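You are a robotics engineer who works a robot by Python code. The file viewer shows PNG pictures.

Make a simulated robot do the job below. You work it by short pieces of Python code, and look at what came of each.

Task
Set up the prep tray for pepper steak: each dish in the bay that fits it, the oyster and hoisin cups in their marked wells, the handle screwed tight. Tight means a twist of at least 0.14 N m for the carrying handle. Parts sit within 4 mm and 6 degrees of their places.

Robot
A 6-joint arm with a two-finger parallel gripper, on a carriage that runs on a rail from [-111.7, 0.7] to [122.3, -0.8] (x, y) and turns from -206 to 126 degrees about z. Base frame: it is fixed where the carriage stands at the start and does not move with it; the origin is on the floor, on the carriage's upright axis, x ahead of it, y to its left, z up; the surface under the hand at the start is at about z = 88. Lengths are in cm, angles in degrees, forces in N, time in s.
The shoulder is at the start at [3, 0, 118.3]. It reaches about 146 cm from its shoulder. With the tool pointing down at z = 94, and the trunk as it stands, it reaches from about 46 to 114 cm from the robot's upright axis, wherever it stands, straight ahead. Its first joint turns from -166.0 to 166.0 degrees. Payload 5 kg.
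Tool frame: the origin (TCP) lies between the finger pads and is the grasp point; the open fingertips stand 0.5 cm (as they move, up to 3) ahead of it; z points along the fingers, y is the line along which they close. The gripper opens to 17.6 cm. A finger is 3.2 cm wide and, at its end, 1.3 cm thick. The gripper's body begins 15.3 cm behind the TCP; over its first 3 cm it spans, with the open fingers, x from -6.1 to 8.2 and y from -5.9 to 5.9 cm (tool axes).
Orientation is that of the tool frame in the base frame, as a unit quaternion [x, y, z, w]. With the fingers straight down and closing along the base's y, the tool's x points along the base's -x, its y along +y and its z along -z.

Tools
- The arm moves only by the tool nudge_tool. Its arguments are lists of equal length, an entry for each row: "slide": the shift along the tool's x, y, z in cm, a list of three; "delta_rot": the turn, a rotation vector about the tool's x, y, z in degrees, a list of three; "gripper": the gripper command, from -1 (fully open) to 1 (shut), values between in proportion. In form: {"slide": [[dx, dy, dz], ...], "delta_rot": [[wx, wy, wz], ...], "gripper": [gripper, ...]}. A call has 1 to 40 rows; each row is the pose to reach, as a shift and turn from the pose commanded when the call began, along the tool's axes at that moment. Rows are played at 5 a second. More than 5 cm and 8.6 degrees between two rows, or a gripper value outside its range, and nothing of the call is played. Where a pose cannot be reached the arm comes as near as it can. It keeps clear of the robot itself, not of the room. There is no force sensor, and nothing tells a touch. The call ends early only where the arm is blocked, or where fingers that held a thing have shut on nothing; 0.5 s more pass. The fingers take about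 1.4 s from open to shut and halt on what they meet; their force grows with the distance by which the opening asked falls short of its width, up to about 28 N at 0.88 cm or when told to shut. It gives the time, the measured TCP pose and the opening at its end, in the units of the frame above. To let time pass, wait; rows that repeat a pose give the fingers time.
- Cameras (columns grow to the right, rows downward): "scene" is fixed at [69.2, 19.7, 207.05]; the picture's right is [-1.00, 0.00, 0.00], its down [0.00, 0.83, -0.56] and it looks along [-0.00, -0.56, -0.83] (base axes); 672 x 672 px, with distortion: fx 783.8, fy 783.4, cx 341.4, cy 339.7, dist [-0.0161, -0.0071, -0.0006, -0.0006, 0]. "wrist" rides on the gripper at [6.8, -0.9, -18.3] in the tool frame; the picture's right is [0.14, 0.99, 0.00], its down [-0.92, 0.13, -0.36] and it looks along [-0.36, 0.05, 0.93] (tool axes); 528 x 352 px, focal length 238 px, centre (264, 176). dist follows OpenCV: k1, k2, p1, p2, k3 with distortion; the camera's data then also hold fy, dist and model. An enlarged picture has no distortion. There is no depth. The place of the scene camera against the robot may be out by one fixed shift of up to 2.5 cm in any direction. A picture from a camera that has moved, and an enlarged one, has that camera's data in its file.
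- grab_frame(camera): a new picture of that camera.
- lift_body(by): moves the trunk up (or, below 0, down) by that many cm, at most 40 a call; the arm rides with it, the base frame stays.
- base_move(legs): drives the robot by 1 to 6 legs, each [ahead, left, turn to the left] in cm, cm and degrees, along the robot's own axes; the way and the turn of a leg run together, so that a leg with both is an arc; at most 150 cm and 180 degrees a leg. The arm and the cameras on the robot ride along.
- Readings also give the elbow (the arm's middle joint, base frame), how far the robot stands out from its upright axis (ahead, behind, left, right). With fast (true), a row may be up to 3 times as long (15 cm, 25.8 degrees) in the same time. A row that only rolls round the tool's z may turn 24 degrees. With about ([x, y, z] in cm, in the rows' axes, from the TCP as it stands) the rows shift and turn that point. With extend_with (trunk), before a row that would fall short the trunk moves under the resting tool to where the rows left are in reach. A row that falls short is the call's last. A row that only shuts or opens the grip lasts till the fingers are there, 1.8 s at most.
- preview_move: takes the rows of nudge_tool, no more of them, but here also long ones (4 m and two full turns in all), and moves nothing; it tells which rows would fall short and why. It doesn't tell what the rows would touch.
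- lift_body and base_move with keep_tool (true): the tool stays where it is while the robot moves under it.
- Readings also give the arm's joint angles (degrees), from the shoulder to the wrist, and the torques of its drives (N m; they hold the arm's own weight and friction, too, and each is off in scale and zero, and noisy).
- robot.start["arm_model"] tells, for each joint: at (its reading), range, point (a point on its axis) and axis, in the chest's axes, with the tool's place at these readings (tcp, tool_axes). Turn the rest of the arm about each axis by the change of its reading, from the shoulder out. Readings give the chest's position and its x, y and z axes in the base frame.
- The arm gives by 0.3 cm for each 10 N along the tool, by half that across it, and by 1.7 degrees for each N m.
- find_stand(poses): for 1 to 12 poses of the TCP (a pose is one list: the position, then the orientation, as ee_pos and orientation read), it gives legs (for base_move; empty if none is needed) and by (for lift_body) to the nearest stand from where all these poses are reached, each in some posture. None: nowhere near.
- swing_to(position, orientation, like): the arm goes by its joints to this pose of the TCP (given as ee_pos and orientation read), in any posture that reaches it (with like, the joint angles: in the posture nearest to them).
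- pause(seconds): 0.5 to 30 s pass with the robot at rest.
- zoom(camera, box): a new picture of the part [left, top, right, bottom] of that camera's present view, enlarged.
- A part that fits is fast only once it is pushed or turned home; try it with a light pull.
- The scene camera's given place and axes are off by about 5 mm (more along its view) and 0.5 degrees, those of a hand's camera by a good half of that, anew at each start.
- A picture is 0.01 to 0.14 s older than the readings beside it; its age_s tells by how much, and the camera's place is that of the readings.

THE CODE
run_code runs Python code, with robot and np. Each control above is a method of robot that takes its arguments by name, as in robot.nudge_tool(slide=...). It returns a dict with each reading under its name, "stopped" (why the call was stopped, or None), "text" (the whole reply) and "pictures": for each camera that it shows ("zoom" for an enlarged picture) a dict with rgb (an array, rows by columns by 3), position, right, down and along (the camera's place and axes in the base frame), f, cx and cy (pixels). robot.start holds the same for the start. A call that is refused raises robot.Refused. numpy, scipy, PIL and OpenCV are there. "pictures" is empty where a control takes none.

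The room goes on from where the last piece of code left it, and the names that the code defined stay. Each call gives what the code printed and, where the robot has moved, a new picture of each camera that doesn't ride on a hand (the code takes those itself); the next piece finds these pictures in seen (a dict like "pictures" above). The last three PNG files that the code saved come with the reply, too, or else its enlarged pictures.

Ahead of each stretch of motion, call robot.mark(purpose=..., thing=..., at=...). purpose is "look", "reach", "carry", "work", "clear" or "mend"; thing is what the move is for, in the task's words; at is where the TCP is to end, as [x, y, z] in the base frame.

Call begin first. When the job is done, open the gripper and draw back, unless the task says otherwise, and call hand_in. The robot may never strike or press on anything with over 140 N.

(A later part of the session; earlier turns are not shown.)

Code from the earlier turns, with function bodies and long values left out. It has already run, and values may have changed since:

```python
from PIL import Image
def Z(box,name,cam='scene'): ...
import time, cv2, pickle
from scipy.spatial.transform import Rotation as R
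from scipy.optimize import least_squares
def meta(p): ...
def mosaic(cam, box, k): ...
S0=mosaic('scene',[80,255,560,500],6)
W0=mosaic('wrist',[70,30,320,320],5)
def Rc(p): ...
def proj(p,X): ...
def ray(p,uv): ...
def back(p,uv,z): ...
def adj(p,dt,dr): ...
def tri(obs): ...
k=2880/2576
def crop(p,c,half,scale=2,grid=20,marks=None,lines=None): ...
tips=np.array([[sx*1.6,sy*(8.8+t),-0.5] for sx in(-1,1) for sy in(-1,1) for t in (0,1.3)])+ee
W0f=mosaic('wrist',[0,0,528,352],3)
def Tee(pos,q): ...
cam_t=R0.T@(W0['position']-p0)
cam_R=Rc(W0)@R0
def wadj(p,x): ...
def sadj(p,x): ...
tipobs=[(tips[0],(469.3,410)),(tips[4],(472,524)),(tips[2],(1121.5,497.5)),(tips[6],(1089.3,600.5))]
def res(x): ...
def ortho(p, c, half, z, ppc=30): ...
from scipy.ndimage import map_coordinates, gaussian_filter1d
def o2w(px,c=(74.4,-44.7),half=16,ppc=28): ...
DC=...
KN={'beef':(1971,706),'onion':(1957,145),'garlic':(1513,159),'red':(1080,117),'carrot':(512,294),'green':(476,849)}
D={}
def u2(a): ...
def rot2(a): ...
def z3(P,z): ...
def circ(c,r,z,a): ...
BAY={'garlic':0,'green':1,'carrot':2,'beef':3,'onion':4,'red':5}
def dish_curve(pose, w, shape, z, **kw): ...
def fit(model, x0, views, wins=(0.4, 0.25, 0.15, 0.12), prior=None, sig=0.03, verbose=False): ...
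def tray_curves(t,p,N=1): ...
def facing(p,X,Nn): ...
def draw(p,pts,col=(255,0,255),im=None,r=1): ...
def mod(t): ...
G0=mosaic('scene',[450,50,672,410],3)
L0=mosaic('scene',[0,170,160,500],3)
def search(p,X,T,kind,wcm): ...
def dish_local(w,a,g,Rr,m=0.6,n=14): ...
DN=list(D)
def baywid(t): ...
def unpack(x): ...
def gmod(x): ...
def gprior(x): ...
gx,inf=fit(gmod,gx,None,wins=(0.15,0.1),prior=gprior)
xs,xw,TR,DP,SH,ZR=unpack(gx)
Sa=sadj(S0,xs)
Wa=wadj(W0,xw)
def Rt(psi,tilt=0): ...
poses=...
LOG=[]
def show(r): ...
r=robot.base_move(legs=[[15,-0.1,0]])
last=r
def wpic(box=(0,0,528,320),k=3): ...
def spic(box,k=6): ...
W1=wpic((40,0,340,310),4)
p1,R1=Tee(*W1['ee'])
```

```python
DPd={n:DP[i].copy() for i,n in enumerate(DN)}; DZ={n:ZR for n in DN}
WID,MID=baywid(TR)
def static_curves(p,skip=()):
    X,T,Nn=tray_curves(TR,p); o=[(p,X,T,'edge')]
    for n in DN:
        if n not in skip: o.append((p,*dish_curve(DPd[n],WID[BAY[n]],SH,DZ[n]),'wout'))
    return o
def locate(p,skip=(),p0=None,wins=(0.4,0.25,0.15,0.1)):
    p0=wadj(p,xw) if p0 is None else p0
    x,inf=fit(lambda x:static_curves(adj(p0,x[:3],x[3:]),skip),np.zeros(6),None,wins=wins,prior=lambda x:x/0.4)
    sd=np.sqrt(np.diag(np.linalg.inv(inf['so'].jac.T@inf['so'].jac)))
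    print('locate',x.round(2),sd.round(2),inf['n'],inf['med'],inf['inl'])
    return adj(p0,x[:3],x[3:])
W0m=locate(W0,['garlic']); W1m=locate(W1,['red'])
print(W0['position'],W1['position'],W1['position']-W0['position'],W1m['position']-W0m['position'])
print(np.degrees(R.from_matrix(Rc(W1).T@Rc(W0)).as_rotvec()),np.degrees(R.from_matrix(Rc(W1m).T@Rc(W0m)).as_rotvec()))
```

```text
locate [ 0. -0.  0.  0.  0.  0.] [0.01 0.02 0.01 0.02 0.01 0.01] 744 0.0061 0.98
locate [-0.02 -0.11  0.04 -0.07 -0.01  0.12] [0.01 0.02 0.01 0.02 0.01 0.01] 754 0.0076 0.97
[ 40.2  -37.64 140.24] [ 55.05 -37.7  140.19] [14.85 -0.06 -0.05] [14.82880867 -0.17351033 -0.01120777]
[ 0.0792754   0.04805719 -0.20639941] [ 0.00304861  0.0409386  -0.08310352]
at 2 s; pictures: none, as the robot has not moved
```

```python
CMD=dict(p=np.array([61.87,-36.72,122.15]),psi=180.,tilt=0.,g=-1.)
def gop(o): return float(np.clip(1-2*o/17.6,-1,1))
def rounded(P,rad):
    # P: waypoints (x,y,z,...) ; corners rounded
    P=[np.array(p,float) for p in P]; out=[P[0]]
    rad=np.broadcast_to(rad,(max(len(P)-2,1),))
    for i in range(1,len(P)-1):
        a,b,c=P[i-1],P[i],P[i+1]; la=np.linalg.norm((a-b)[:3]); lc=np.linalg.norm((c-b)[:3])
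        ra=min(rad[i-1],la*(0.95 if i==1 else 0.5)); rc=min(rad[i-1],lc*(0.95 if i==len(P)-2 else 0.5))
        A=b+(a-b)*ra/la; Cc=b+(c-b)*rc/lc
        out+=list(np.linspace(out[-1],A,30)[1:])
        out+=[(1-t)**2*A+2*t*(1-t)*b+t*t*Cc for t in np.linspace(0,1,30)[1:]]
    out+=list(np.linspace(out[-1],P[-1],30)[1:])
    return np.array(out)
def plan(wps,rad=3,v=4.0,w=8.0,ramp=2.0,vend=None,nmin=1):
    # wps: (x,y,z,psi,tilt,g)
    Q=rounded([np.r_[CMD['p'],CMD['psi'],CMD['tilt'],CMD['g']]]+list(wps),rad)
    d=np.diff(Q,axis=0); c=np.maximum(np.linalg.norm(d[:,:3],axis=1)/v,np.hypot(d[:,3],d[:,4])/w)+1e-9
    S=np.r_[0,np.cumsum(c)]; L=S[-1]; n=max(nmin,int(np.ceil(L+min(ramp,L))))
    t=np.linspace(0,n,400); rp=min(ramp,n/2); vel=np.minimum(1,np.minimum(t,n-t)/rp); ss=np.r_[0,np.cumsum((vel[1:]+vel[:-1])/2)]; ss*=L/ss[-1]
    si=np.interp(np.arange(1,n+1),t,ss)
    return np.array([np.interp(si,S,Q[:,j]) for j in range(6)]).T
def rows(Q):
    R0=Rt(CMD['psi'],CMD['tilt'])
    return dict(slide=[R0.inv().apply(q[:3]-CMD['p']).round(4).tolist() for q in Q],
      delta_rot=[np.degrees((R0.inv()*Rt(q[3],q[4])).as_rotvec()).round(4).tolist() for q in Q],gripper=[float(np.clip(q[5],-1,1)) for q in Q])
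def run(Q,check=True):
    global last
    assert len(Q)<=40,len(Q)
    a=rows(Q)
    if check:
        pv=robot.preview_move(**a); print('preview:',pv['text'][:300])
    r=robot.nudge_tool(**a); last=r; q=Q[-1]
    CMD.update(p=np.array(q[:3]),psi=float(q[3]),tilt=float(q[4]),g=float(q[5]))
    e=np.array(r['ee_pos'])-CMD['p']; er=np.degrees((R.from_quat(r['orientation'])*Rt(q[3],q[4]).inv()).as_rotvec())
    LOG.append((dict(CMD),{k:v for k,v in r.items() if k!='pictures'}))
    print(len(Q),'rows; stopped',r['stopped'],'t',r['time_s'],'cmd',np.round(q,2),'err',e.round(2),er.round(2),'open',r['opening'],'J',r['joint angles'],'tq',r['joint torques'])
    if r['stopped']: print(r['text']); raise RuntimeError('stopped')
    return r
Q=plan([(96.8,-40.3,106,180,0,gop(5)),(96.8,-40.3,99,180,0,gop(5))],rad=6)
print(Q.round(1)); print(robot.preview_move(**rows(Q)))
```

```text
[[ 62.7 -36.8 121.8 180.    0.   -1. ]
 [ 65.2 -37.1 120.6 180.    0.   -0.9]
 [ 68.6 -37.4 119.1 180.    0.   -0.7]
 [ 71.9 -37.7 117.5 180.    0.   -0.6]
 [ 75.2 -38.1 116.  180.    0.   -0.5]
 [ 78.6 -38.4 114.4 180.    0.   -0.3]
 [ 81.9 -38.8 112.9 180.    0.   -0.2]
 [ 85.3 -39.1 111.3 180.    0.   -0. ]
 [ 88.6 -39.5 109.8 180.    0.    0.1]
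 [ 92.  -39.8 108.2 180.    0.    0.2]
 [ 94.8 -40.1 105.9 180.    0.    0.4]
 [ 96.5 -40.3 102.7 180.    0.    0.4]
 [ 96.8 -40.3  99.9 180.    0.    0.4]
 [ 96.8 -40.3  99.  180.    0.    0.4]]
{'stopped': None, 'text': 'every row is in reach', 'every row is in reach': '', 'pictures': {}}
at 2 s; pictures: scene
```

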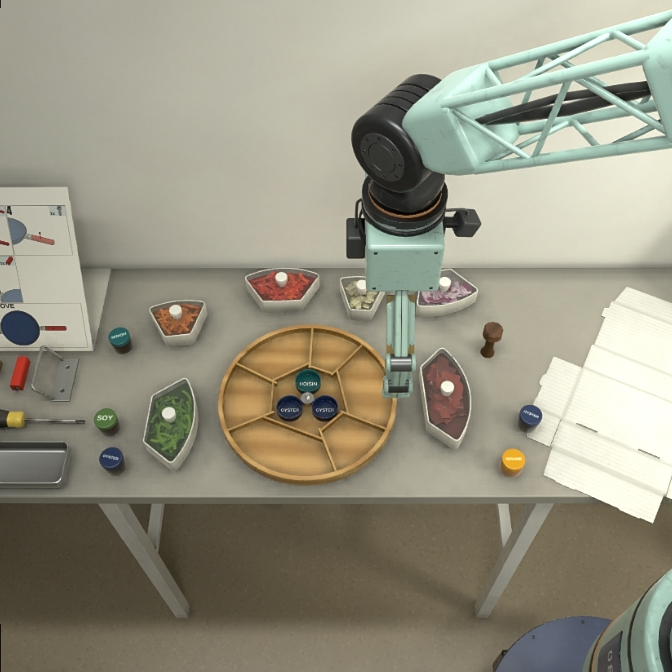

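```python
run(Q,False)
W2=wpic((60,0,470,320),3); Image.fromarray(W2['rgb']).save('a.png')
S2=spic((90,340,230,480),6); Image.fromarray(S2['rgb']).save('b.png')
```

```text
14 rows; stopped None t 4.9 cmd [ 96.8  -40.3   99.   180.     0.     0.43] err [-0.03 -0.1  -0.06] [-0.23  0.23 -0.34] open 5.07 J [26.9, 46.5, 0.0, 84.6, -0.3, 49.1, -26.5] tq [-4.15, -75.16, 1.63, -19.22, -0.17, 0.22, -0.65]
at 5 s; pictures: scene, a.png, b.png
```

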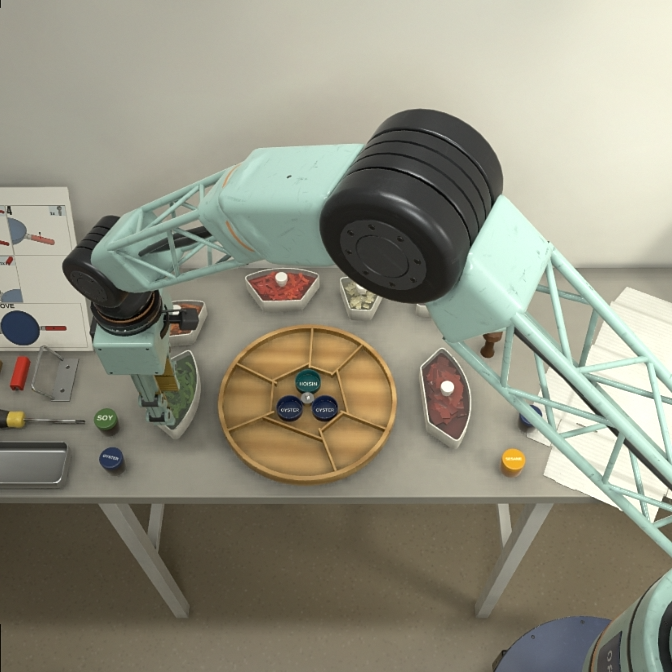

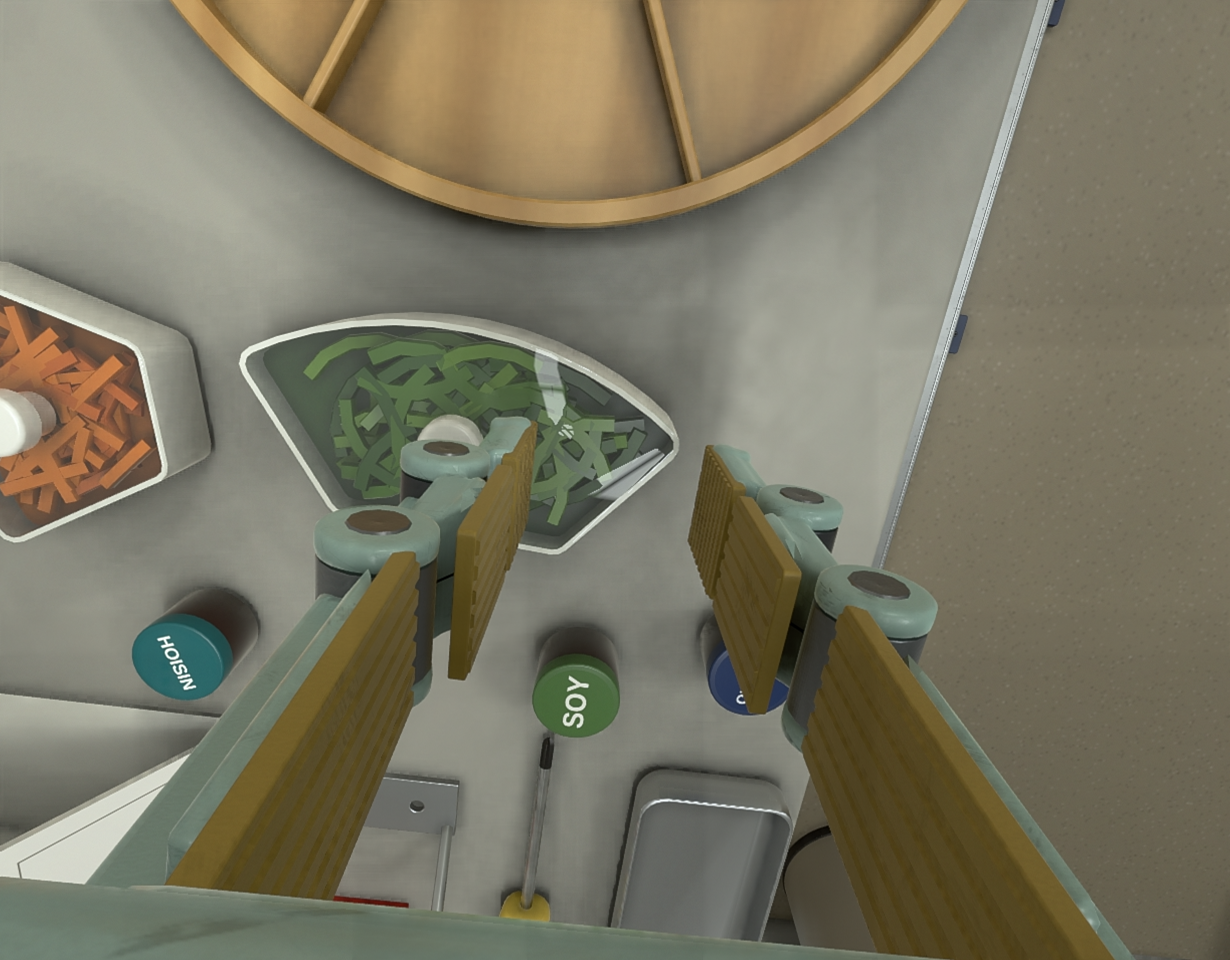

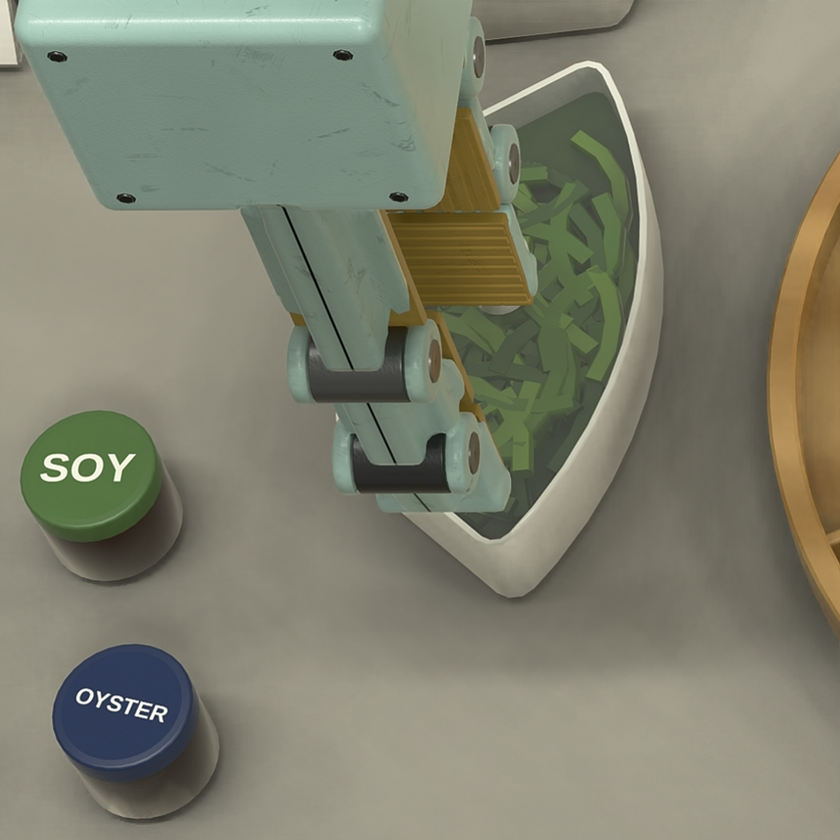

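```python
S2f=spic((80,255,560,500),3)
im=draw(sadj(S2f,xs),np.vstack([c[1] for c in static_curves(Sa)])); Image.fromarray(im).save('a.png')
S2a=sadj(S2,xs)
P=back(S2a,[(594,64),(500,540)],ZR)[:,:2]; P0=back(Sa,np.array(DC['green'][:2])*k,ZR)[:,:2]
print(P-P0)
def angl(v): return np.degrees(np.arctan2(v[1],v[0]))
da=angl(P[1]-P[0])-angl(P0[1]-P0[0])
g0=np.r_[P.mean(0)+rot2(da)@(DPd['green'][:2]-P0.mean(0)),DPd['green'][2]+da]
x,inf=fit(lambda x:[(S2a,*dish_curve(x,WID[1],SH,ZR),'wout')],g0,None); print(x,DPd['green'],inf['n'],inf['med'],inf['inl'])
DPd['green']=x
W2m=locate(W2,['beef','onion','garlic','red'])
a=crop(W2,(520,490),90,4); b=crop(W2,(720,500),90,4); c=crop(S2,(490,280),90,4)
Image.fromarray(np.hstack([a,b,c])).save('b.png')
```

```text
[[-0.04819556 -5.62934804]
 [ 0.24865997 -5.73751391]]
[ 97.21318806 -46.01922597 176.14280082] [ 97.06363729 -40.30358842 177.73864269] 40 0.0035 0.98
locate [-0.35 -0.09  0.12  0.01  0.03  0.02] [0.05 0.07 0.02 0.13 0.11 0.03] 162 0.0077 0.87
at 5 s; pictures: a.png
```

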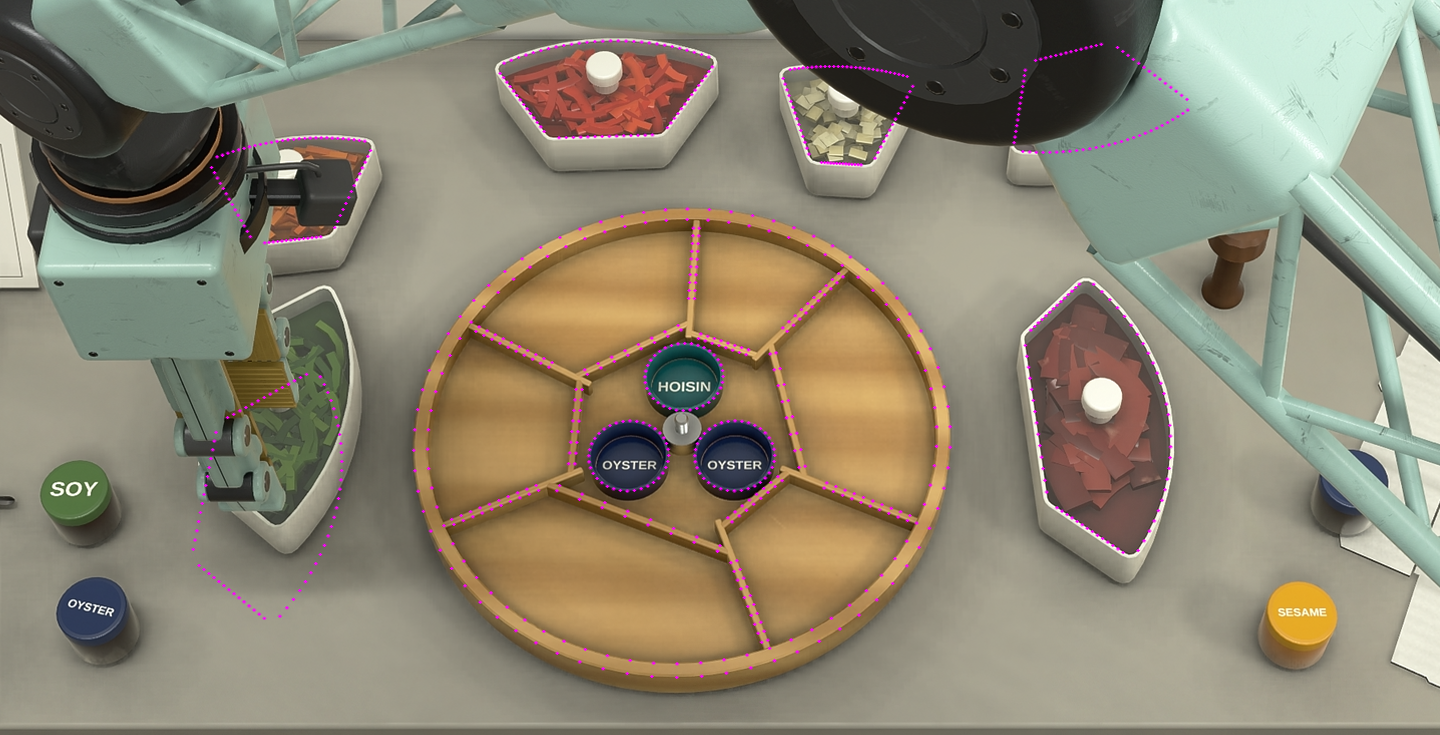

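View /workdir/runs/start0/b.png

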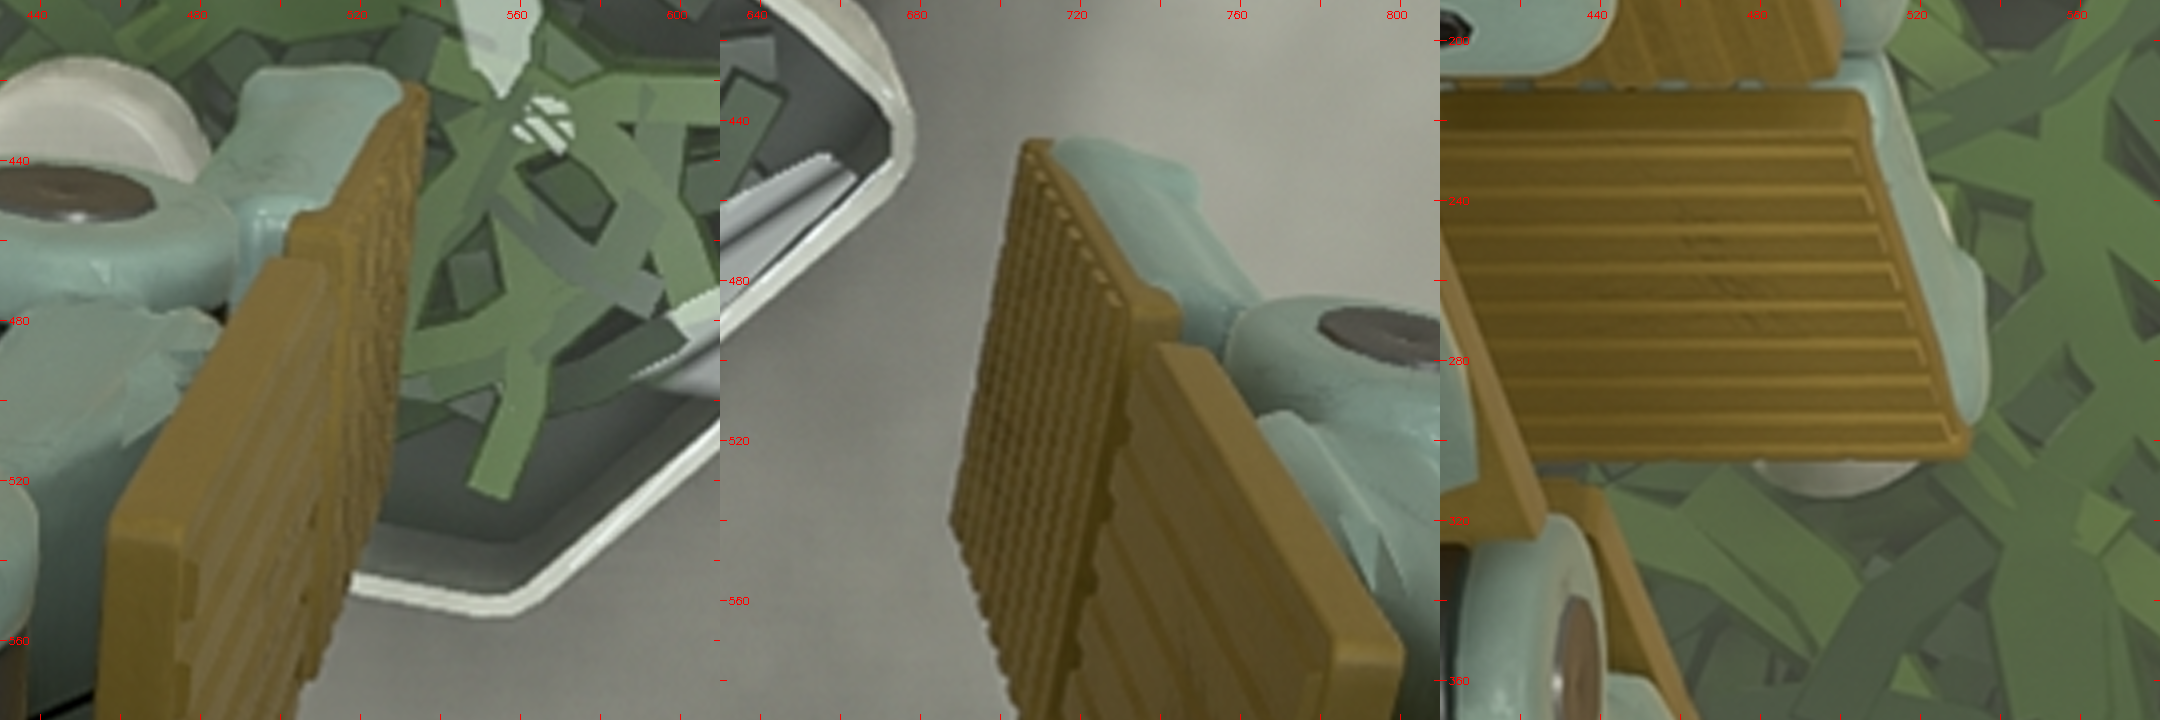

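```python
VIEWS=[(W0,W0m,0.02),(W1,W1m,0.02),(W2,W2m,0.1)]
def toolcam(p,he):
    # camera in the tool frame
    q=dict(p); M=cam_R@R.from_rotvec(np.radians(he[3:6])).as_matrix().T
    q.update(position=cam_t+he[:3],right=M[0],down=M[1],along=M[2]); return q
def m2b(X,sim): return (np.atleast_2d(X)-PIV)@R.from_rotvec(np.radians(sim[3:6])).as_matrix().T*(1+sim[6]/100)+PIV+sim[:3]
def b2m(X,sim): return ((np.atleast_2d(X)-PIV-sim[:3])/(1+sim[6]/100))@R.from_rotvec(np.radians(sim[3:6])).as_matrix()+PIV
PIV=np.array([74.4,-44.8,91.])
def camread():
    ts=[];Rs=[]
    for p,_,_ in VIEWS:
        pe,Re=Tee(*p['ee']); Rs.append(Rc(p)@Re)
    cr=R.from_matrix(Rs).mean().as_matrix()
    for p,_,_ in VIEWS:
        pe,Re=Tee(*p['ee']); ts.append(Re.T@(p['position']-pe))
    return np.mean(ts,0),cr
def toolread(p):
    ct,cr=camread(); pe,Re=Tee(*p['ee']); R2=Rc(p).T@cr
    Rm=R.from_matrix([Re,R2]).mean().as_matrix()
    return (pe+p['position']-Rm@ct)/2,Rm
TIPS=[(W0f,(1.6,-8.8),(469.3,410),0),(W0f,(-1.6,-8.8),(472,524),0),(W0f,(1.6,8.8),(1121.5,497.5),0),(W0f,(-1.6,8.8),(1089.3,600.5),0),
 (W2,(1.6,-2.535),(537.3,421.5),1),(W2,(1.6,2.535),(705.7,444.8),1),(W2,(-1.6,2.535),(687,540.5),1)]
STIPS=[(S0,W0m,(-1.6,-8.8),(2438,146),0),(S2,W2m,(1.6,-2.535),(532.5,305),1)]
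def toolmodel(pm,he,sim):
    tcm=toolcam(pm,he); Rm=Rc(pm).T@Rc(tcm); return pm['position']-Rm@tcm['position']/(1+sim[6]/100),Rm
def calib(verbose=True):
    global HE,SIM,TIPZ
    reads=[toolread(p) for p,_,_ in VIEWS]
    def rs(x,out=False):
        he,sim,tz=x[:6],x[6:13],x[13:15]; r=[he[:3]/0.3,he[3:]/0.3,sim/[1,1,1,0.1,0.1,1,2],[(tz[0]-0.5)/0.05]]; E=[]
        Rs=R.from_rotvec(np.radians(sim[3:6])).as_matrix()
        for (p,pm,sg),(pr,Rr) in zip(VIEWS,reads):
            pt,Rm=toolmodel(pm,he,sim); e=np.r_[m2b(pt,sim)[0]-pr,np.degrees(R.from_matrix(Rs@Rm@Rr.T).as_rotvec())]
            r.append(e/np.r_[[0.05]*3,[np.hypot(0.07,sg)]*3]); E.append(e)
        for p,xy,uv,j in TIPS:
            e=proj(toolcam(p,he),[xy[0],xy[1],tz[j]])[0]-uv; r.append(e/1.5); E.append(e)
        for p,pm,xy,uv,j in STIPS:
            pt,Rm=toolmodel(pm,he,sim); e=proj(sadj(p,xs),pt+Rm@np.r_[xy,tz[j]]/(1+sim[6]/100))[0]-uv; r.append(e/2.5); E.append(e)
        return E if out else np.concatenate(r)
    so=least_squares(rs,np.r_[xw,np.zeros(7),0.5,2.5]); x=so.x; HE,SIM,TIPZ=x[:6],x[6:13],x[13:]
    print('he',HE.round(2),'sim',SIM.round(2),'tip',TIPZ.round(2),'cost',round(so.cost,1))
    if verbose:
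        print('sd',np.sqrt(np.diag(np.linalg.inv(so.jac.T@so.jac))).round(2))
        for e in rs(x,True): print('  ',e.round(2))
calib()
# knobs: top-edge silhouette on the far side in each view
def knob_curves(p,c,r,zt,half=75):
    a0=angl(np.array(c[:2])-p['position'][:2]); return (p,*circ(c,r,zt,a0+np.linspace(-half,half,15)),'win')
KL={}
DP0={n:DP[i].copy() for i,n in enumerate(DN)}
for n in DN:
    vs=[Sa]+([W0m] if n in('beef','onion','red') else [])+([W1m] if n!='red' else [])
    K0=back(Sa,np.array(KN[n])*k,93.47)[0]
    x,inf=fit(lambda x:[knob_curves(p,x,x[3],x[2],85) for p in vs],np.r_[K0[:2],93.4,1.1],None,wins=(0.2,0.15,0.1),prior=lambda x:[(x[3]-1.09)/0.02])
    KL[n]=rot2(-DP0[n][2])@(x[:2]-DP0[n][:2]); print(n,x.round(2),KL[n].round(2),inf['n'],inf['med'],inf['inl'])
```

```text
he [-0.29 -0.12  0.08 -0.46  0.1   0.04] sim [ 0.11 -0.03 -0.24 -0.04 -0.02  0.02  0.54] tip [0.5 3. ] cost 6.3
sd [0.03 0.04 0.06 0.09 0.07 0.07 0.04 0.04 0.08 0.08 0.06 0.07 0.12 0.05 0.1 ]
   [-0.03  0.04 -0.01  0.01 -0.01 -0.03]
   [ 0.06 -0.03 -0.   -0.02  0.01  0.05]
   [-0.02 -0.01  0.02  0.11  0.03  0.02]
   [0.39 0.09]
   [ 0.23 -0.11]
   [0.07 0.17]
   [-1.18  0.71]
   [ 0.72 -0.12]
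   [-0.41 -0.66]
   [-0.38  0.85]
   [ 3.15 -0.22]
   [-1.25  0.25]
beef [ 50.99 -44.94  93.69   1.08] [ 0.12 -0.01] 45 0.0032 1.0
onion [ 49.7  -67.04  93.68   1.08] [ 0.53 -0.  ] 45 0.0043 1.0
garlic [ 64.76 -66.44  93.72   1.08] [ 0.65 -0.01] 30 0.0063 1.0
red [ 79.48 -68.36  93.71   1.08] [ 0.4 -0. ] 30 0.0051 1.0
carrot [ 98.03 -61.06  93.7    1.08] [ 0.61 -0.  ] 30 0.0033 1.0
green [ 96.77 -40.28  93.71   1.08] [ 0.3  -0.01] 30 0.0043 1.0
at 5 s; pictures: none, as the robot has not moved
```

```python
print('easel back corner',tri([(Sa,np.array((185.5,80))),(W1m,np.array((257.5,1132)))]))
def farcirc(p,c,r,z,half,kind='edge',near=False,n=21):
    a0=angl(np.array(c[:2])-p['position'][:2])+(180 if near else 0); return (p,*circ(c,r,z,a0+np.linspace(-half,half,n)),kind)
for p in (Sa,W0m):
    x,inf=fit(lambda x:[farcirc(p,TR[:2],TR[3],x[0],50)],[89.2],None,wins=(0.3,0.2,0.1)); print('floor',x,inf['n'],inf['med'],inf['inl'])
    x,inf=fit(lambda x:[farcirc(p,TR[:2],TR[4],x[0],50,near=True)],[88.2],None,wins=(0.2,0.15,0.1)); print('tray bottom',x,inf['n'],inf['med'],inf['inl'])
# dish bottoms: inset and height from several views
def botmod(x,names=('onion','garlic','carrot','beef','red')):
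    o=[]
    for p in (Sa,W0m,W1m):
        for n in names:
            if (p is W0m and n=='garlic') or (p is W1m and n=='red'): continue
            X,T=dish_curve(DP0[n],WID[BAY[n]],SH+np.array([-1,-1,1])*x[0],x[1],m=1.0)
            X0,_=dish_curve(DP0[n],WID[BAY[n]],SH,88,m=1.0)
            f=facing(p,X0,np.c_[T[:,1],-T[:,0]]); m=f<-0.15
            if m.any(): o.append((p,X[m],T[m],'edge'))
    return o
x,inf=fit(botmod,[0.2,88.35],None,wins=(0.15,0.1)); print('bottom',x,inf['n'],inf['med'],inf['inl'])
def topmod(x):
    o=[]
    for p in (Sa,W1m):
        for n in ('onion','garlic','carrot','beef'):
            X,T=dish_curve(DP0[n],WID[BAY[n]],SH+np.array([-1,-1,1])*x[0],ZR,m=1.0)
            X0,_=dish_curve(DP0[n],WID[BAY[n]],SH,88,m=1.0)
            m=facing(p,X0,np.c_[T[:,1],-T[:,0]])>0.05
            if m.any(): o.append((p,X[m],T[m],'win'))
    return o
x,inf=fit(topmod,[0.2],None,wins=(0.15,0.1)); print('wall',x,inf['n'],inf['med'],inf['inl'])
a=crop(W2,(130,370),130,3); b=crop(S2,(520,540),80,4.875)
Image.fromarray(np.hstack([a,b])).save('c.png')
```

```text
easel back corner (array([112.89045979, -74.76461963,  88.43357272]), [array([0.01, 0.05]), array([-0.07,  0.03])])
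floor [89.21966759] 20 0.0044 1.0
tray bottom [88.06256051] 17 0.0075 0.88
floor [89.22148055] 20 0.003 1.0
tray bottom [88.43967376] 21 0.0053 1.0
bottom [ 0.1616699  88.39852841] 320 0.0113 0.96
wall [0.21221664] 275 0.0042 1.0
at 5 s; pictures: c.png
```

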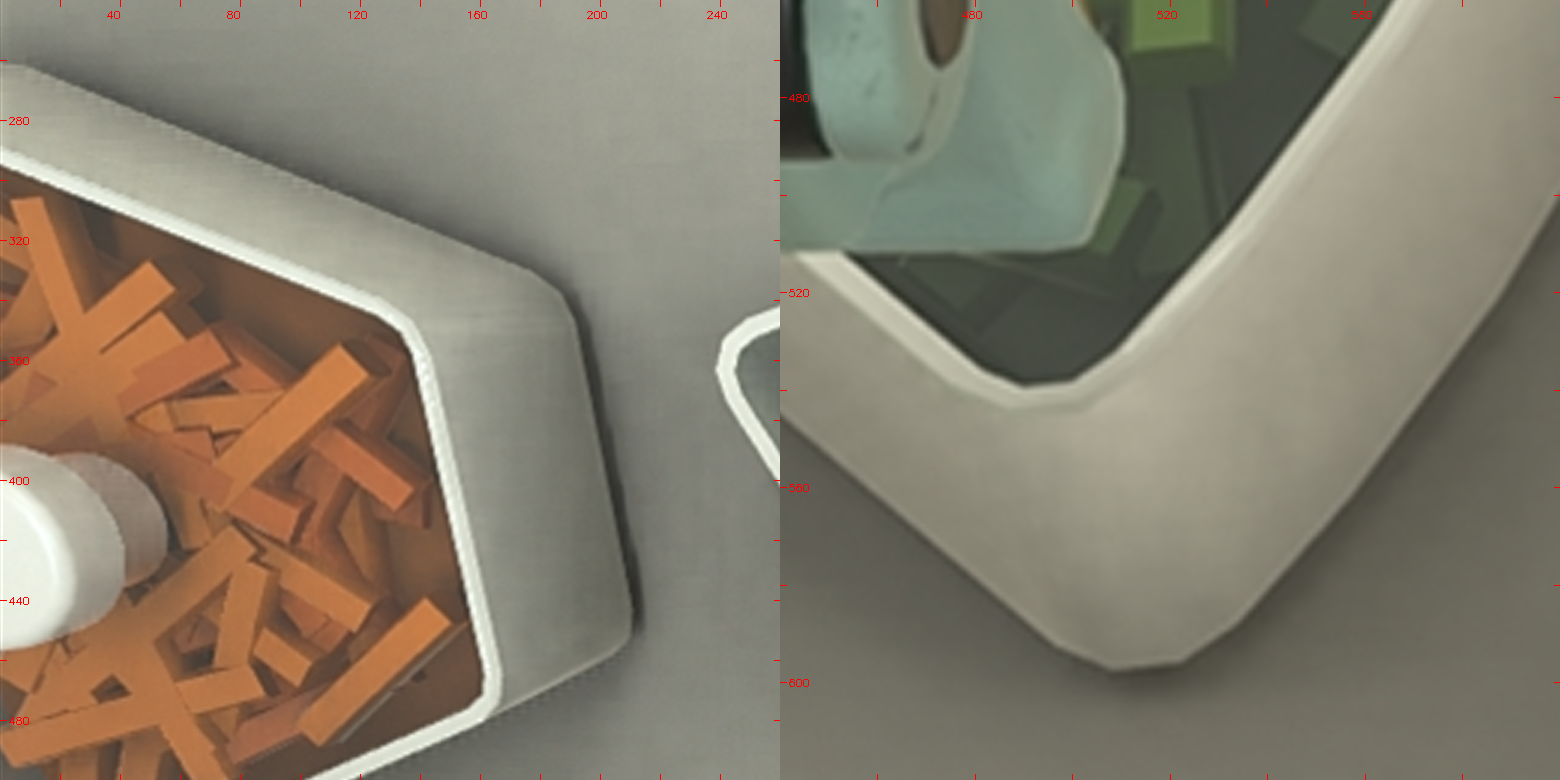

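```python
ZK=93.70
def knob_m(n): q=DPd[n]; return np.r_[q[:2]+rot2(q[2])@[KL[n][0],0],ZK+DZ[n]-ZR]
GZ=1.5  # TCP above the knob top
K=m2b(knob_m('green'),SIM)[0]; print(K)
robot.mark(purpose='reach',thing='green pepper dish',at=[K[0],K[1],K[2]+GZ])
Q=plan([(K[0],K[1],98.6,180,0,gop(5)),(K[0],K[1],K[2]+GZ,180,0,gop(4.2))],rad=1.8,v=2.5)
print(Q.round(2)); run(Q)
W3=wpic((60,0,470,320),3); Image.fromarray(W3['rgb']).save('a.png')
def wguess(p):
    pr,Rr=toolread(p); tcm=toolcam(p,HE); Rs=R.from_rotvec(np.radians(SIM[3:6])).as_matrix()
    M=Rc(tcm)@(Rs.T@Rr).T; q=dict(p); q.update(position=b2m(pr+Rr@tcm['position'],SIM)[0],right=M[0],down=M[1],along=M[2]); return q
W3m=locate(W3,['beef','onion','garlic','red'],wguess(W3))
pt,Rm=toolmodel(W3m,HE,SIM); print('knob in tool',Rm.T@(knob_m('green')-pt))
```

```text
[ 97.15338527 -46.02697068  93.48038242]
[[ 96.83 -40.84  98.96 180.     0.     0.43]
 [ 96.93 -42.48  98.85 180.     0.     0.43]
 [ 97.07 -44.65  98.67 180.     0.     0.43]
 [ 97.15 -46.01  97.17 180.     0.     0.47]
 [ 97.15 -46.03  95.53 180.     0.     0.51]
 [ 97.15 -46.03  94.98 180.     0.     0.52]]
preview: every row is in reach
6 rows; stopped None t 6.6 cmd [ 97.15 -46.03  94.98 180.     0.     0.52] err [ 0.14 -0.1  -0.05] [ 0.11 -0.11 -0.11] open 4.27 J [30.1, 50.8, 0.0, 80.4, 0.2, 48.7, -30.1] tq [-3.47, -77.85, 1.38, -18.27, -0.35, -0.07, -0.55]
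locate [ 0.02  0.16 -0.05 -0.08  0.11 -0.07] [0.04 0.03 0.01 0.07 0.1  0.02] 160 0.0058 0.92
knob in tool [0.03959679 0.04025328 1.45078741]
at 7 s; pictures: scene, a.png
```

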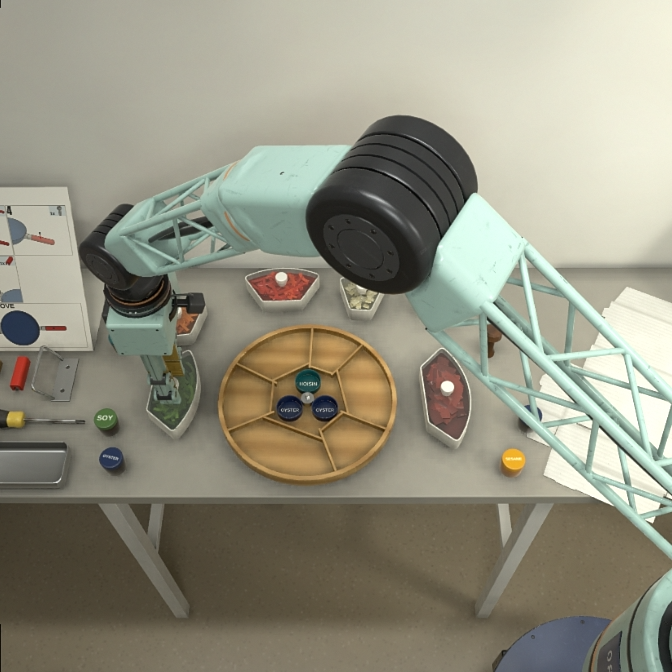

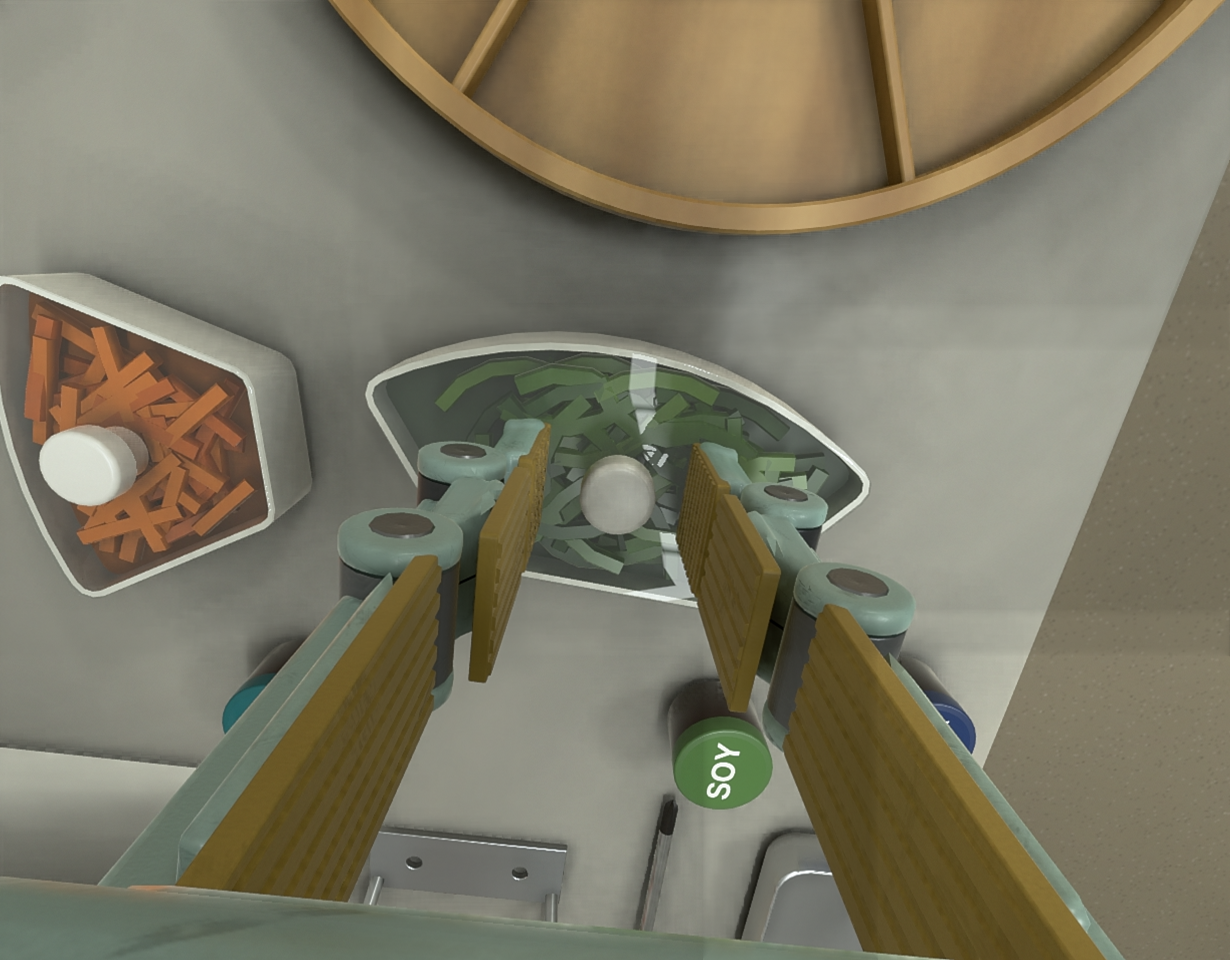

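```python
VIEWS.append((W3,W3m,0.1)); calib(False)
def here(g=None): return np.r_[CMD['p'],CMD['psi'],CMD['tilt'],CMD['g'] if g is None else g]
def wrap(a): return (a+180)%360-180
def target(n):
    m=MID[BAY[n]]; return np.r_[TR[:2]+10*u2(m),m]
def knob_t(n):
    q=target(n); return m2b(np.r_[q[:2]+KL[n][0]*u2(q[2]),ZK+1.1],SIM)[0]
n='green'; Kt=knob_t(n); dpsi=wrap(target(n)[2]-DPd[n][2]); print(Kt,dpsi)
run(np.array([here(1.0)]),False)
assert 1.6<last['opening']<2.5
robot.mark(purpose='carry',thing='green pepper dish',at=[Kt[0],Kt[1],Kt[2]+GZ])
h=here(); ps=180+dpsi
Q=plan([(h[0],h[1],h[2]+6.5,180,0,1),(Kt[0],Kt[1],h[2]+6.5,ps,0,1),(Kt[0],Kt[1],Kt[2]+GZ+2.1,ps,0,1)],rad=3,v=3.2)
run(Q)
W4=wpic((40,0,490,320),3); Image.fromarray(W4['rgb']).save('a.png')
S4=spic((210,300,420,490),5); Image.fromarray(S4['rgb']).save('b.png')
```

```text
he [-0.29 -0.08  0.08 -0.39  0.09  0.11] sim [ 0.14 -0.06 -0.24 -0.09 -0.04 -0.01  0.55] tip [0.5 3. ] cost 9.2
[ 64.38300346 -47.01839081  94.57245023] 16.0140949108565
1 rows; stopped None t 7.6 cmd [ 97.15 -46.03  94.98 180.     0.     1.  ] err [ 0.14 -0.1  -0.08] [ 0.   -0.11 -0.11] open 2.15 J [30.1, 50.8, 0.0, 80.5, 0.1, 48.6, -30.0] tq [-3.02, -79.24, 0.82, -18.83, -0.18, 0.02, -0.45]
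preview: every row is in reach
15 rows; stopped None t 11.1 cmd [ 64.38 -47.02  98.17 196.01   0.     1.  ] err [ 0.03  0.06 -0.09] [ 0.1   0.13 -0.14] open 2.15 J [45.2, 33.1, 0.0, 117.7, -0.2, 29.4, -60.8] tq [-2.88, -58.29, 0.77, -13.51, -0.24, -0.01, -0.59]
at 11 s; pictures: scene, a.png, b.png
```

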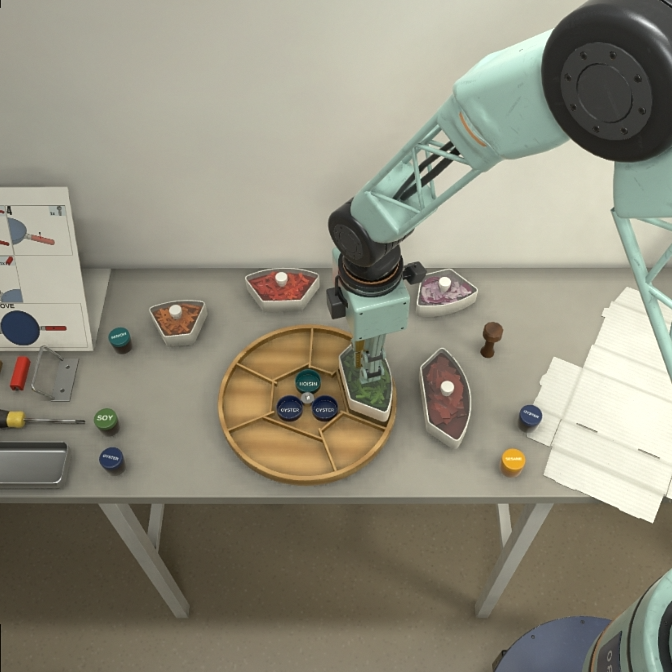

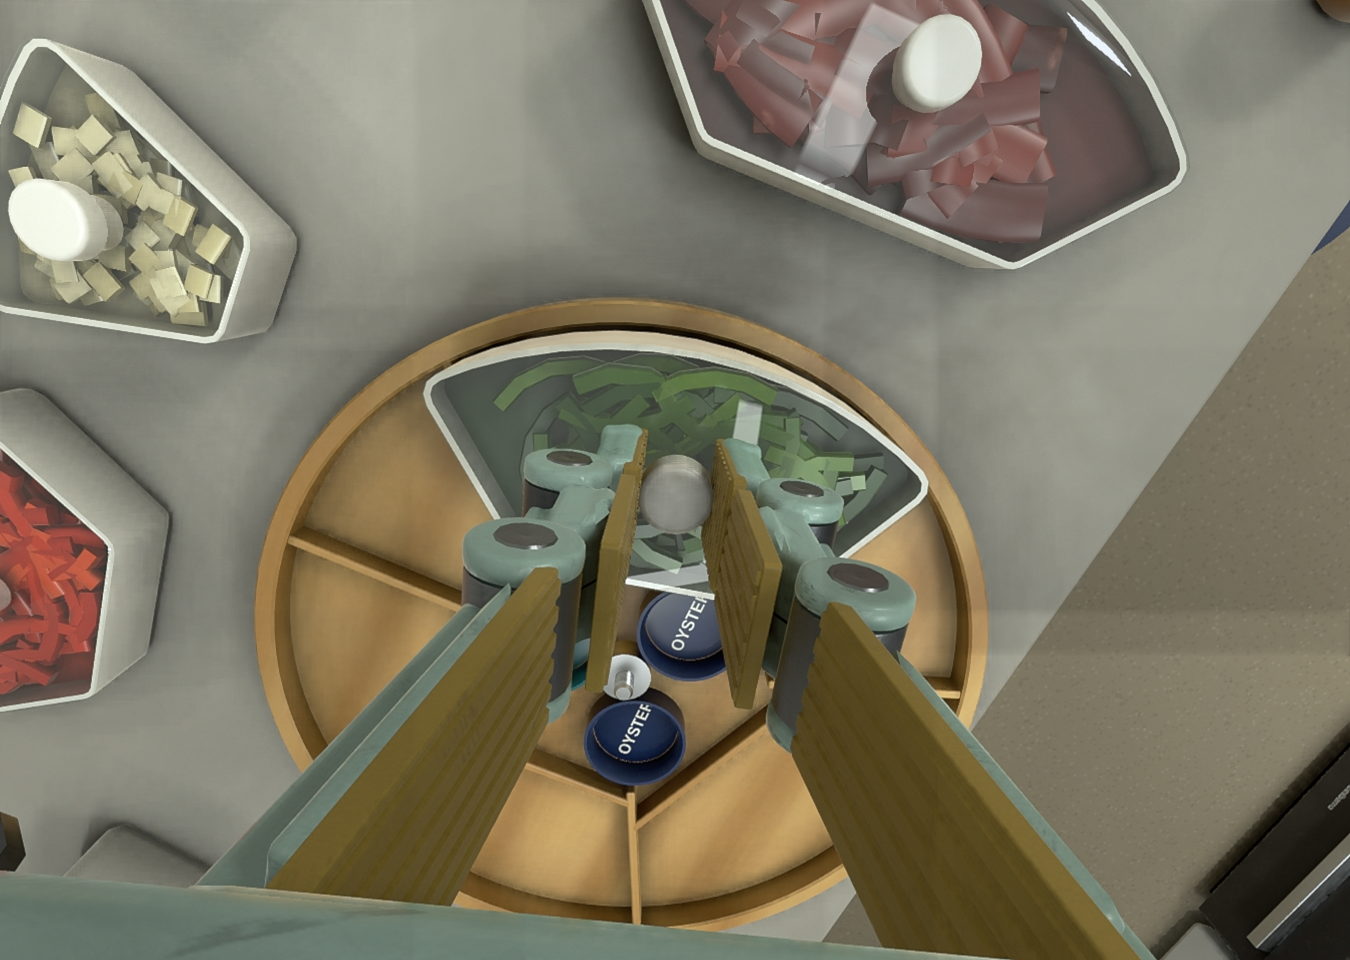

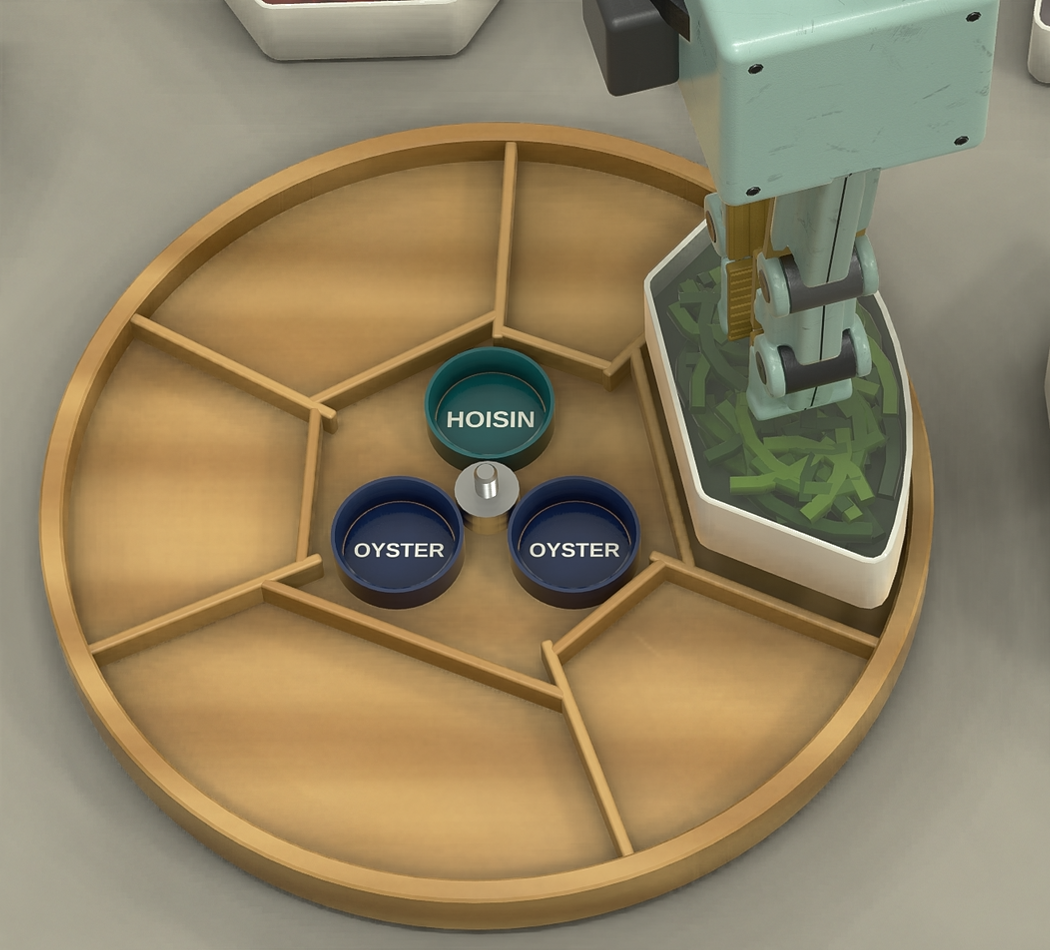

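```python
def dish6(n,x,**kw):
    X,T=dish_curve(x[:3],WID[BAY[n]],SH,x[3],**kw); c=np.r_[x[:2],x[3]]; Rm=R.from_rotvec(np.radians([x[4],x[5],0])).as_matrix()
    return (X-c)@Rm.T+c,T@Rm.T
def fit_dish(n,views,x0,wins=(0.5,0.3,0.15,0.1),tsig=1.5):
    x,inf=fit(lambda x:[(p,*dish6(n,x,n_=None) if False else dish6(n,x),'wout') for p in views],x0,None,wins=wins,prior=lambda x:x[4:]/tsig)
    sd=np.sqrt(np.diag(np.linalg.inv(inf['so'].jac.T@inf['so'].jac)))
    print(n,'pose',x.round(2),'sd',sd.round(2),inf['n'],inf['med'],inf['inl']); return x
''' '''
def tray_check(views):
    def md(x):
        t=TR.copy(); t[:2]+=x[:2]; t[5:11]+=x[2]; t[14]+=x[2]; return [(p,*tray_curves(t,p)[:2],'edge') for p in views]
    x,inf=fit(md,np.zeros(3),None,wins=(0.15,0.1)); print('tray shift',x.round(3),inf['n'],inf['med'],inf['inl']); return x,inf
S4a=sadj(S4,xs); tray_check([S4a])
W4m=locate(W4,['green','onion','carrot'],wguess(W4))
x=fit_dish('green',[S4a,W4m],np.r_[target('green'),ZR+3.2,0,0]); print(target('green'),x[:3]-target('green'))
VIEWS.append((W4,W4m,0.03)); calib()
```

```text
Traceback (most recent call last):
  File "code23", line 6
    x,inf=fit(lambda x:[(p,*dish6(n,x,n_=None) if False else dish6(n,x),'wout') for p in views],x0,None,wins=wins,prior=lambda x:x[4:]/tsig)
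                                               ^^
SyntaxError: invalid syntax
at 11 s; pictures: none, as the robot has not moved
```

```python
def dish6(n,x,**kw):
    X,T=dish_curve(x[:3],WID[BAY[n]],SH,x[3],**kw); c=np.r_[x[:2],x[3]]; Rm=R.from_rotvec(np.radians([x[4],x[5],0])).as_matrix()
    return (X-c)@Rm.T+c,T@Rm.T
def fit_dish(n,views,x0,wins=(0.5,0.3,0.15,0.1),tsig=1.5):
    x,inf=fit(lambda x:[(p,*dish6(n,x),'wout') for p in views],x0,None,wins=wins,prior=lambda x:x[4:]/tsig)
    sd=np.sqrt(np.diag(np.linalg.inv(inf['so'].jac.T@inf['so'].jac)))
    print(n,'pose',x.round(2),'sd',sd.round(2),inf['n'],inf['med'],inf['inl']); return x
def tray_check(views):
    def md(x):
        t=TR.copy(); t[:2]+=x[:2]; t[5:11]+=x[2]; t[14]+=x[2]; return [(p,*tray_curves(t,p)[:2],'edge') for p in views]
    x,inf=fit(md,np.zeros(3),None,wins=(0.15,0.1)); print('tray shift',x.round(3),inf['n'],inf['med'],inf['inl']); return x,inf
S4a=sadj(S4,xs); tray_check([S4a])
W4m=locate(W4,['green','onion','carrot'],wguess(W4))
x=fit_dish('green',[S4a,W4m],np.r_[target('green'),ZR+3.2,0,0]); print(target('green'),x[:3]-target('green'))
VIEWS.append((W4,W4m,0.03)); calib()
```

```text
tray shift [ 0.003 -0.005  0.007] 433 0.0061 0.95
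locate [ 0.09 -0.04 -0.01  0.02  0.05 -0.03] [0.01 0.02 0.01 0.03 0.03 0.01] 373 0.0096 0.84
green pose [  64.62  -46.92 -167.85   94.77    0.21    0.23] sd [0.   0.01 0.07 0.01 0.15 0.3 ] 106 0.0028 1.0
[  64.58716904  -46.8933802  -167.84310427] [ 0.03106131 -0.02847534 -0.00442998]
he [-0.29 -0.09  0.07 -0.41  0.11  0.14] sim [ 0.13 -0.04 -0.25 -0.07 -0.04 -0.03  0.56] tip [0.5 3. ] cost 10.4
sd [0.03 0.03 0.06 0.08 0.06 0.07 0.03 0.03 0.07 0.07 0.05 0.06 0.09 0.05 0.1 ]
   [-0.05  0.05  0.    0.02 -0.03 -0.02]
   [ 0.04 -0.04  0.01 -0.02 -0.01  0.06]
   [-0.03 -0.06  0.04  0.11  0.01  0.03]
   [-0.02  0.08 -0.04 -0.08  0.09 -0.06]
   [ 0.06 -0.03 -0.01  0.02  0.03 -0.03]
   [0.32 0.58]
   [0.36 0.31]
   [ 0.19 -0.31]
   [-0.9   0.35]
   [ 0.61 -0.01]
   [-0.47 -0.8 ]
   [-0.26  0.76]
   [ 2.54 -0.06]
   [-1.38  0.14]
at 11 s; pictures: none, as the robot has not moved
```

```python
h=here(); e=target('green')-x[:3]
Q=plan([(h[0]+e[0],h[1]+e[1],h[2]-0.5,h[3]+e[2],0,1),(h[0]+e[0],h[1]+e[1],h[2]-2.08,h[3]+e[2],0,1)],rad=0.2,v=0.7,ramp=1.5)
run(Q,False)
W5=wpic((40,0,490,320),3); S5=spic((210,300,420,490),5); Image.fromarray(S5['rgb']).save('b.png')
S5a=sadj(S5,xs); tray_check([S5a]); W5m=locate(W5,['green','onion','carrot'],wguess(W5))
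x=fit_dish('green',[S5a,W5m],np.r_[target('green'),ZR+1.1,0,0]); print(x[:3]-target('green'))
```

```text
5 rows; stopped None t 12.3 cmd [ 64.35 -46.99  96.09 196.02   0.     1.  ] err [-0.07 -0.03 -0.03] [ 0.21  0.15 -0.28] open 2.15 J [45.4, 34.6, 0.0, 118.3, 0.3, 27.3, -61.5] tq [-2.69, -53.98, 2.28, -13.05, -0.18, 0.48, -0.72]
tray shift [ 0.002 -0.005  0.008] 433 0.0063 0.96
locate [ 0.03 -0.1   0.01 -0.05 -0.11  0.07] [0.01 0.02 0.01 0.03 0.03 0.01] 342 0.0097 0.88
green pose [  64.52  -46.98 -167.82   92.81    0.12   -0.28] sd [0.   0.01 0.07 0.02 0.16 0.32] 105 0.0031 1.0
[-0.0664953  -0.08586113  0.0204363 ]
at 12 s; pictures: scene, b.png
```

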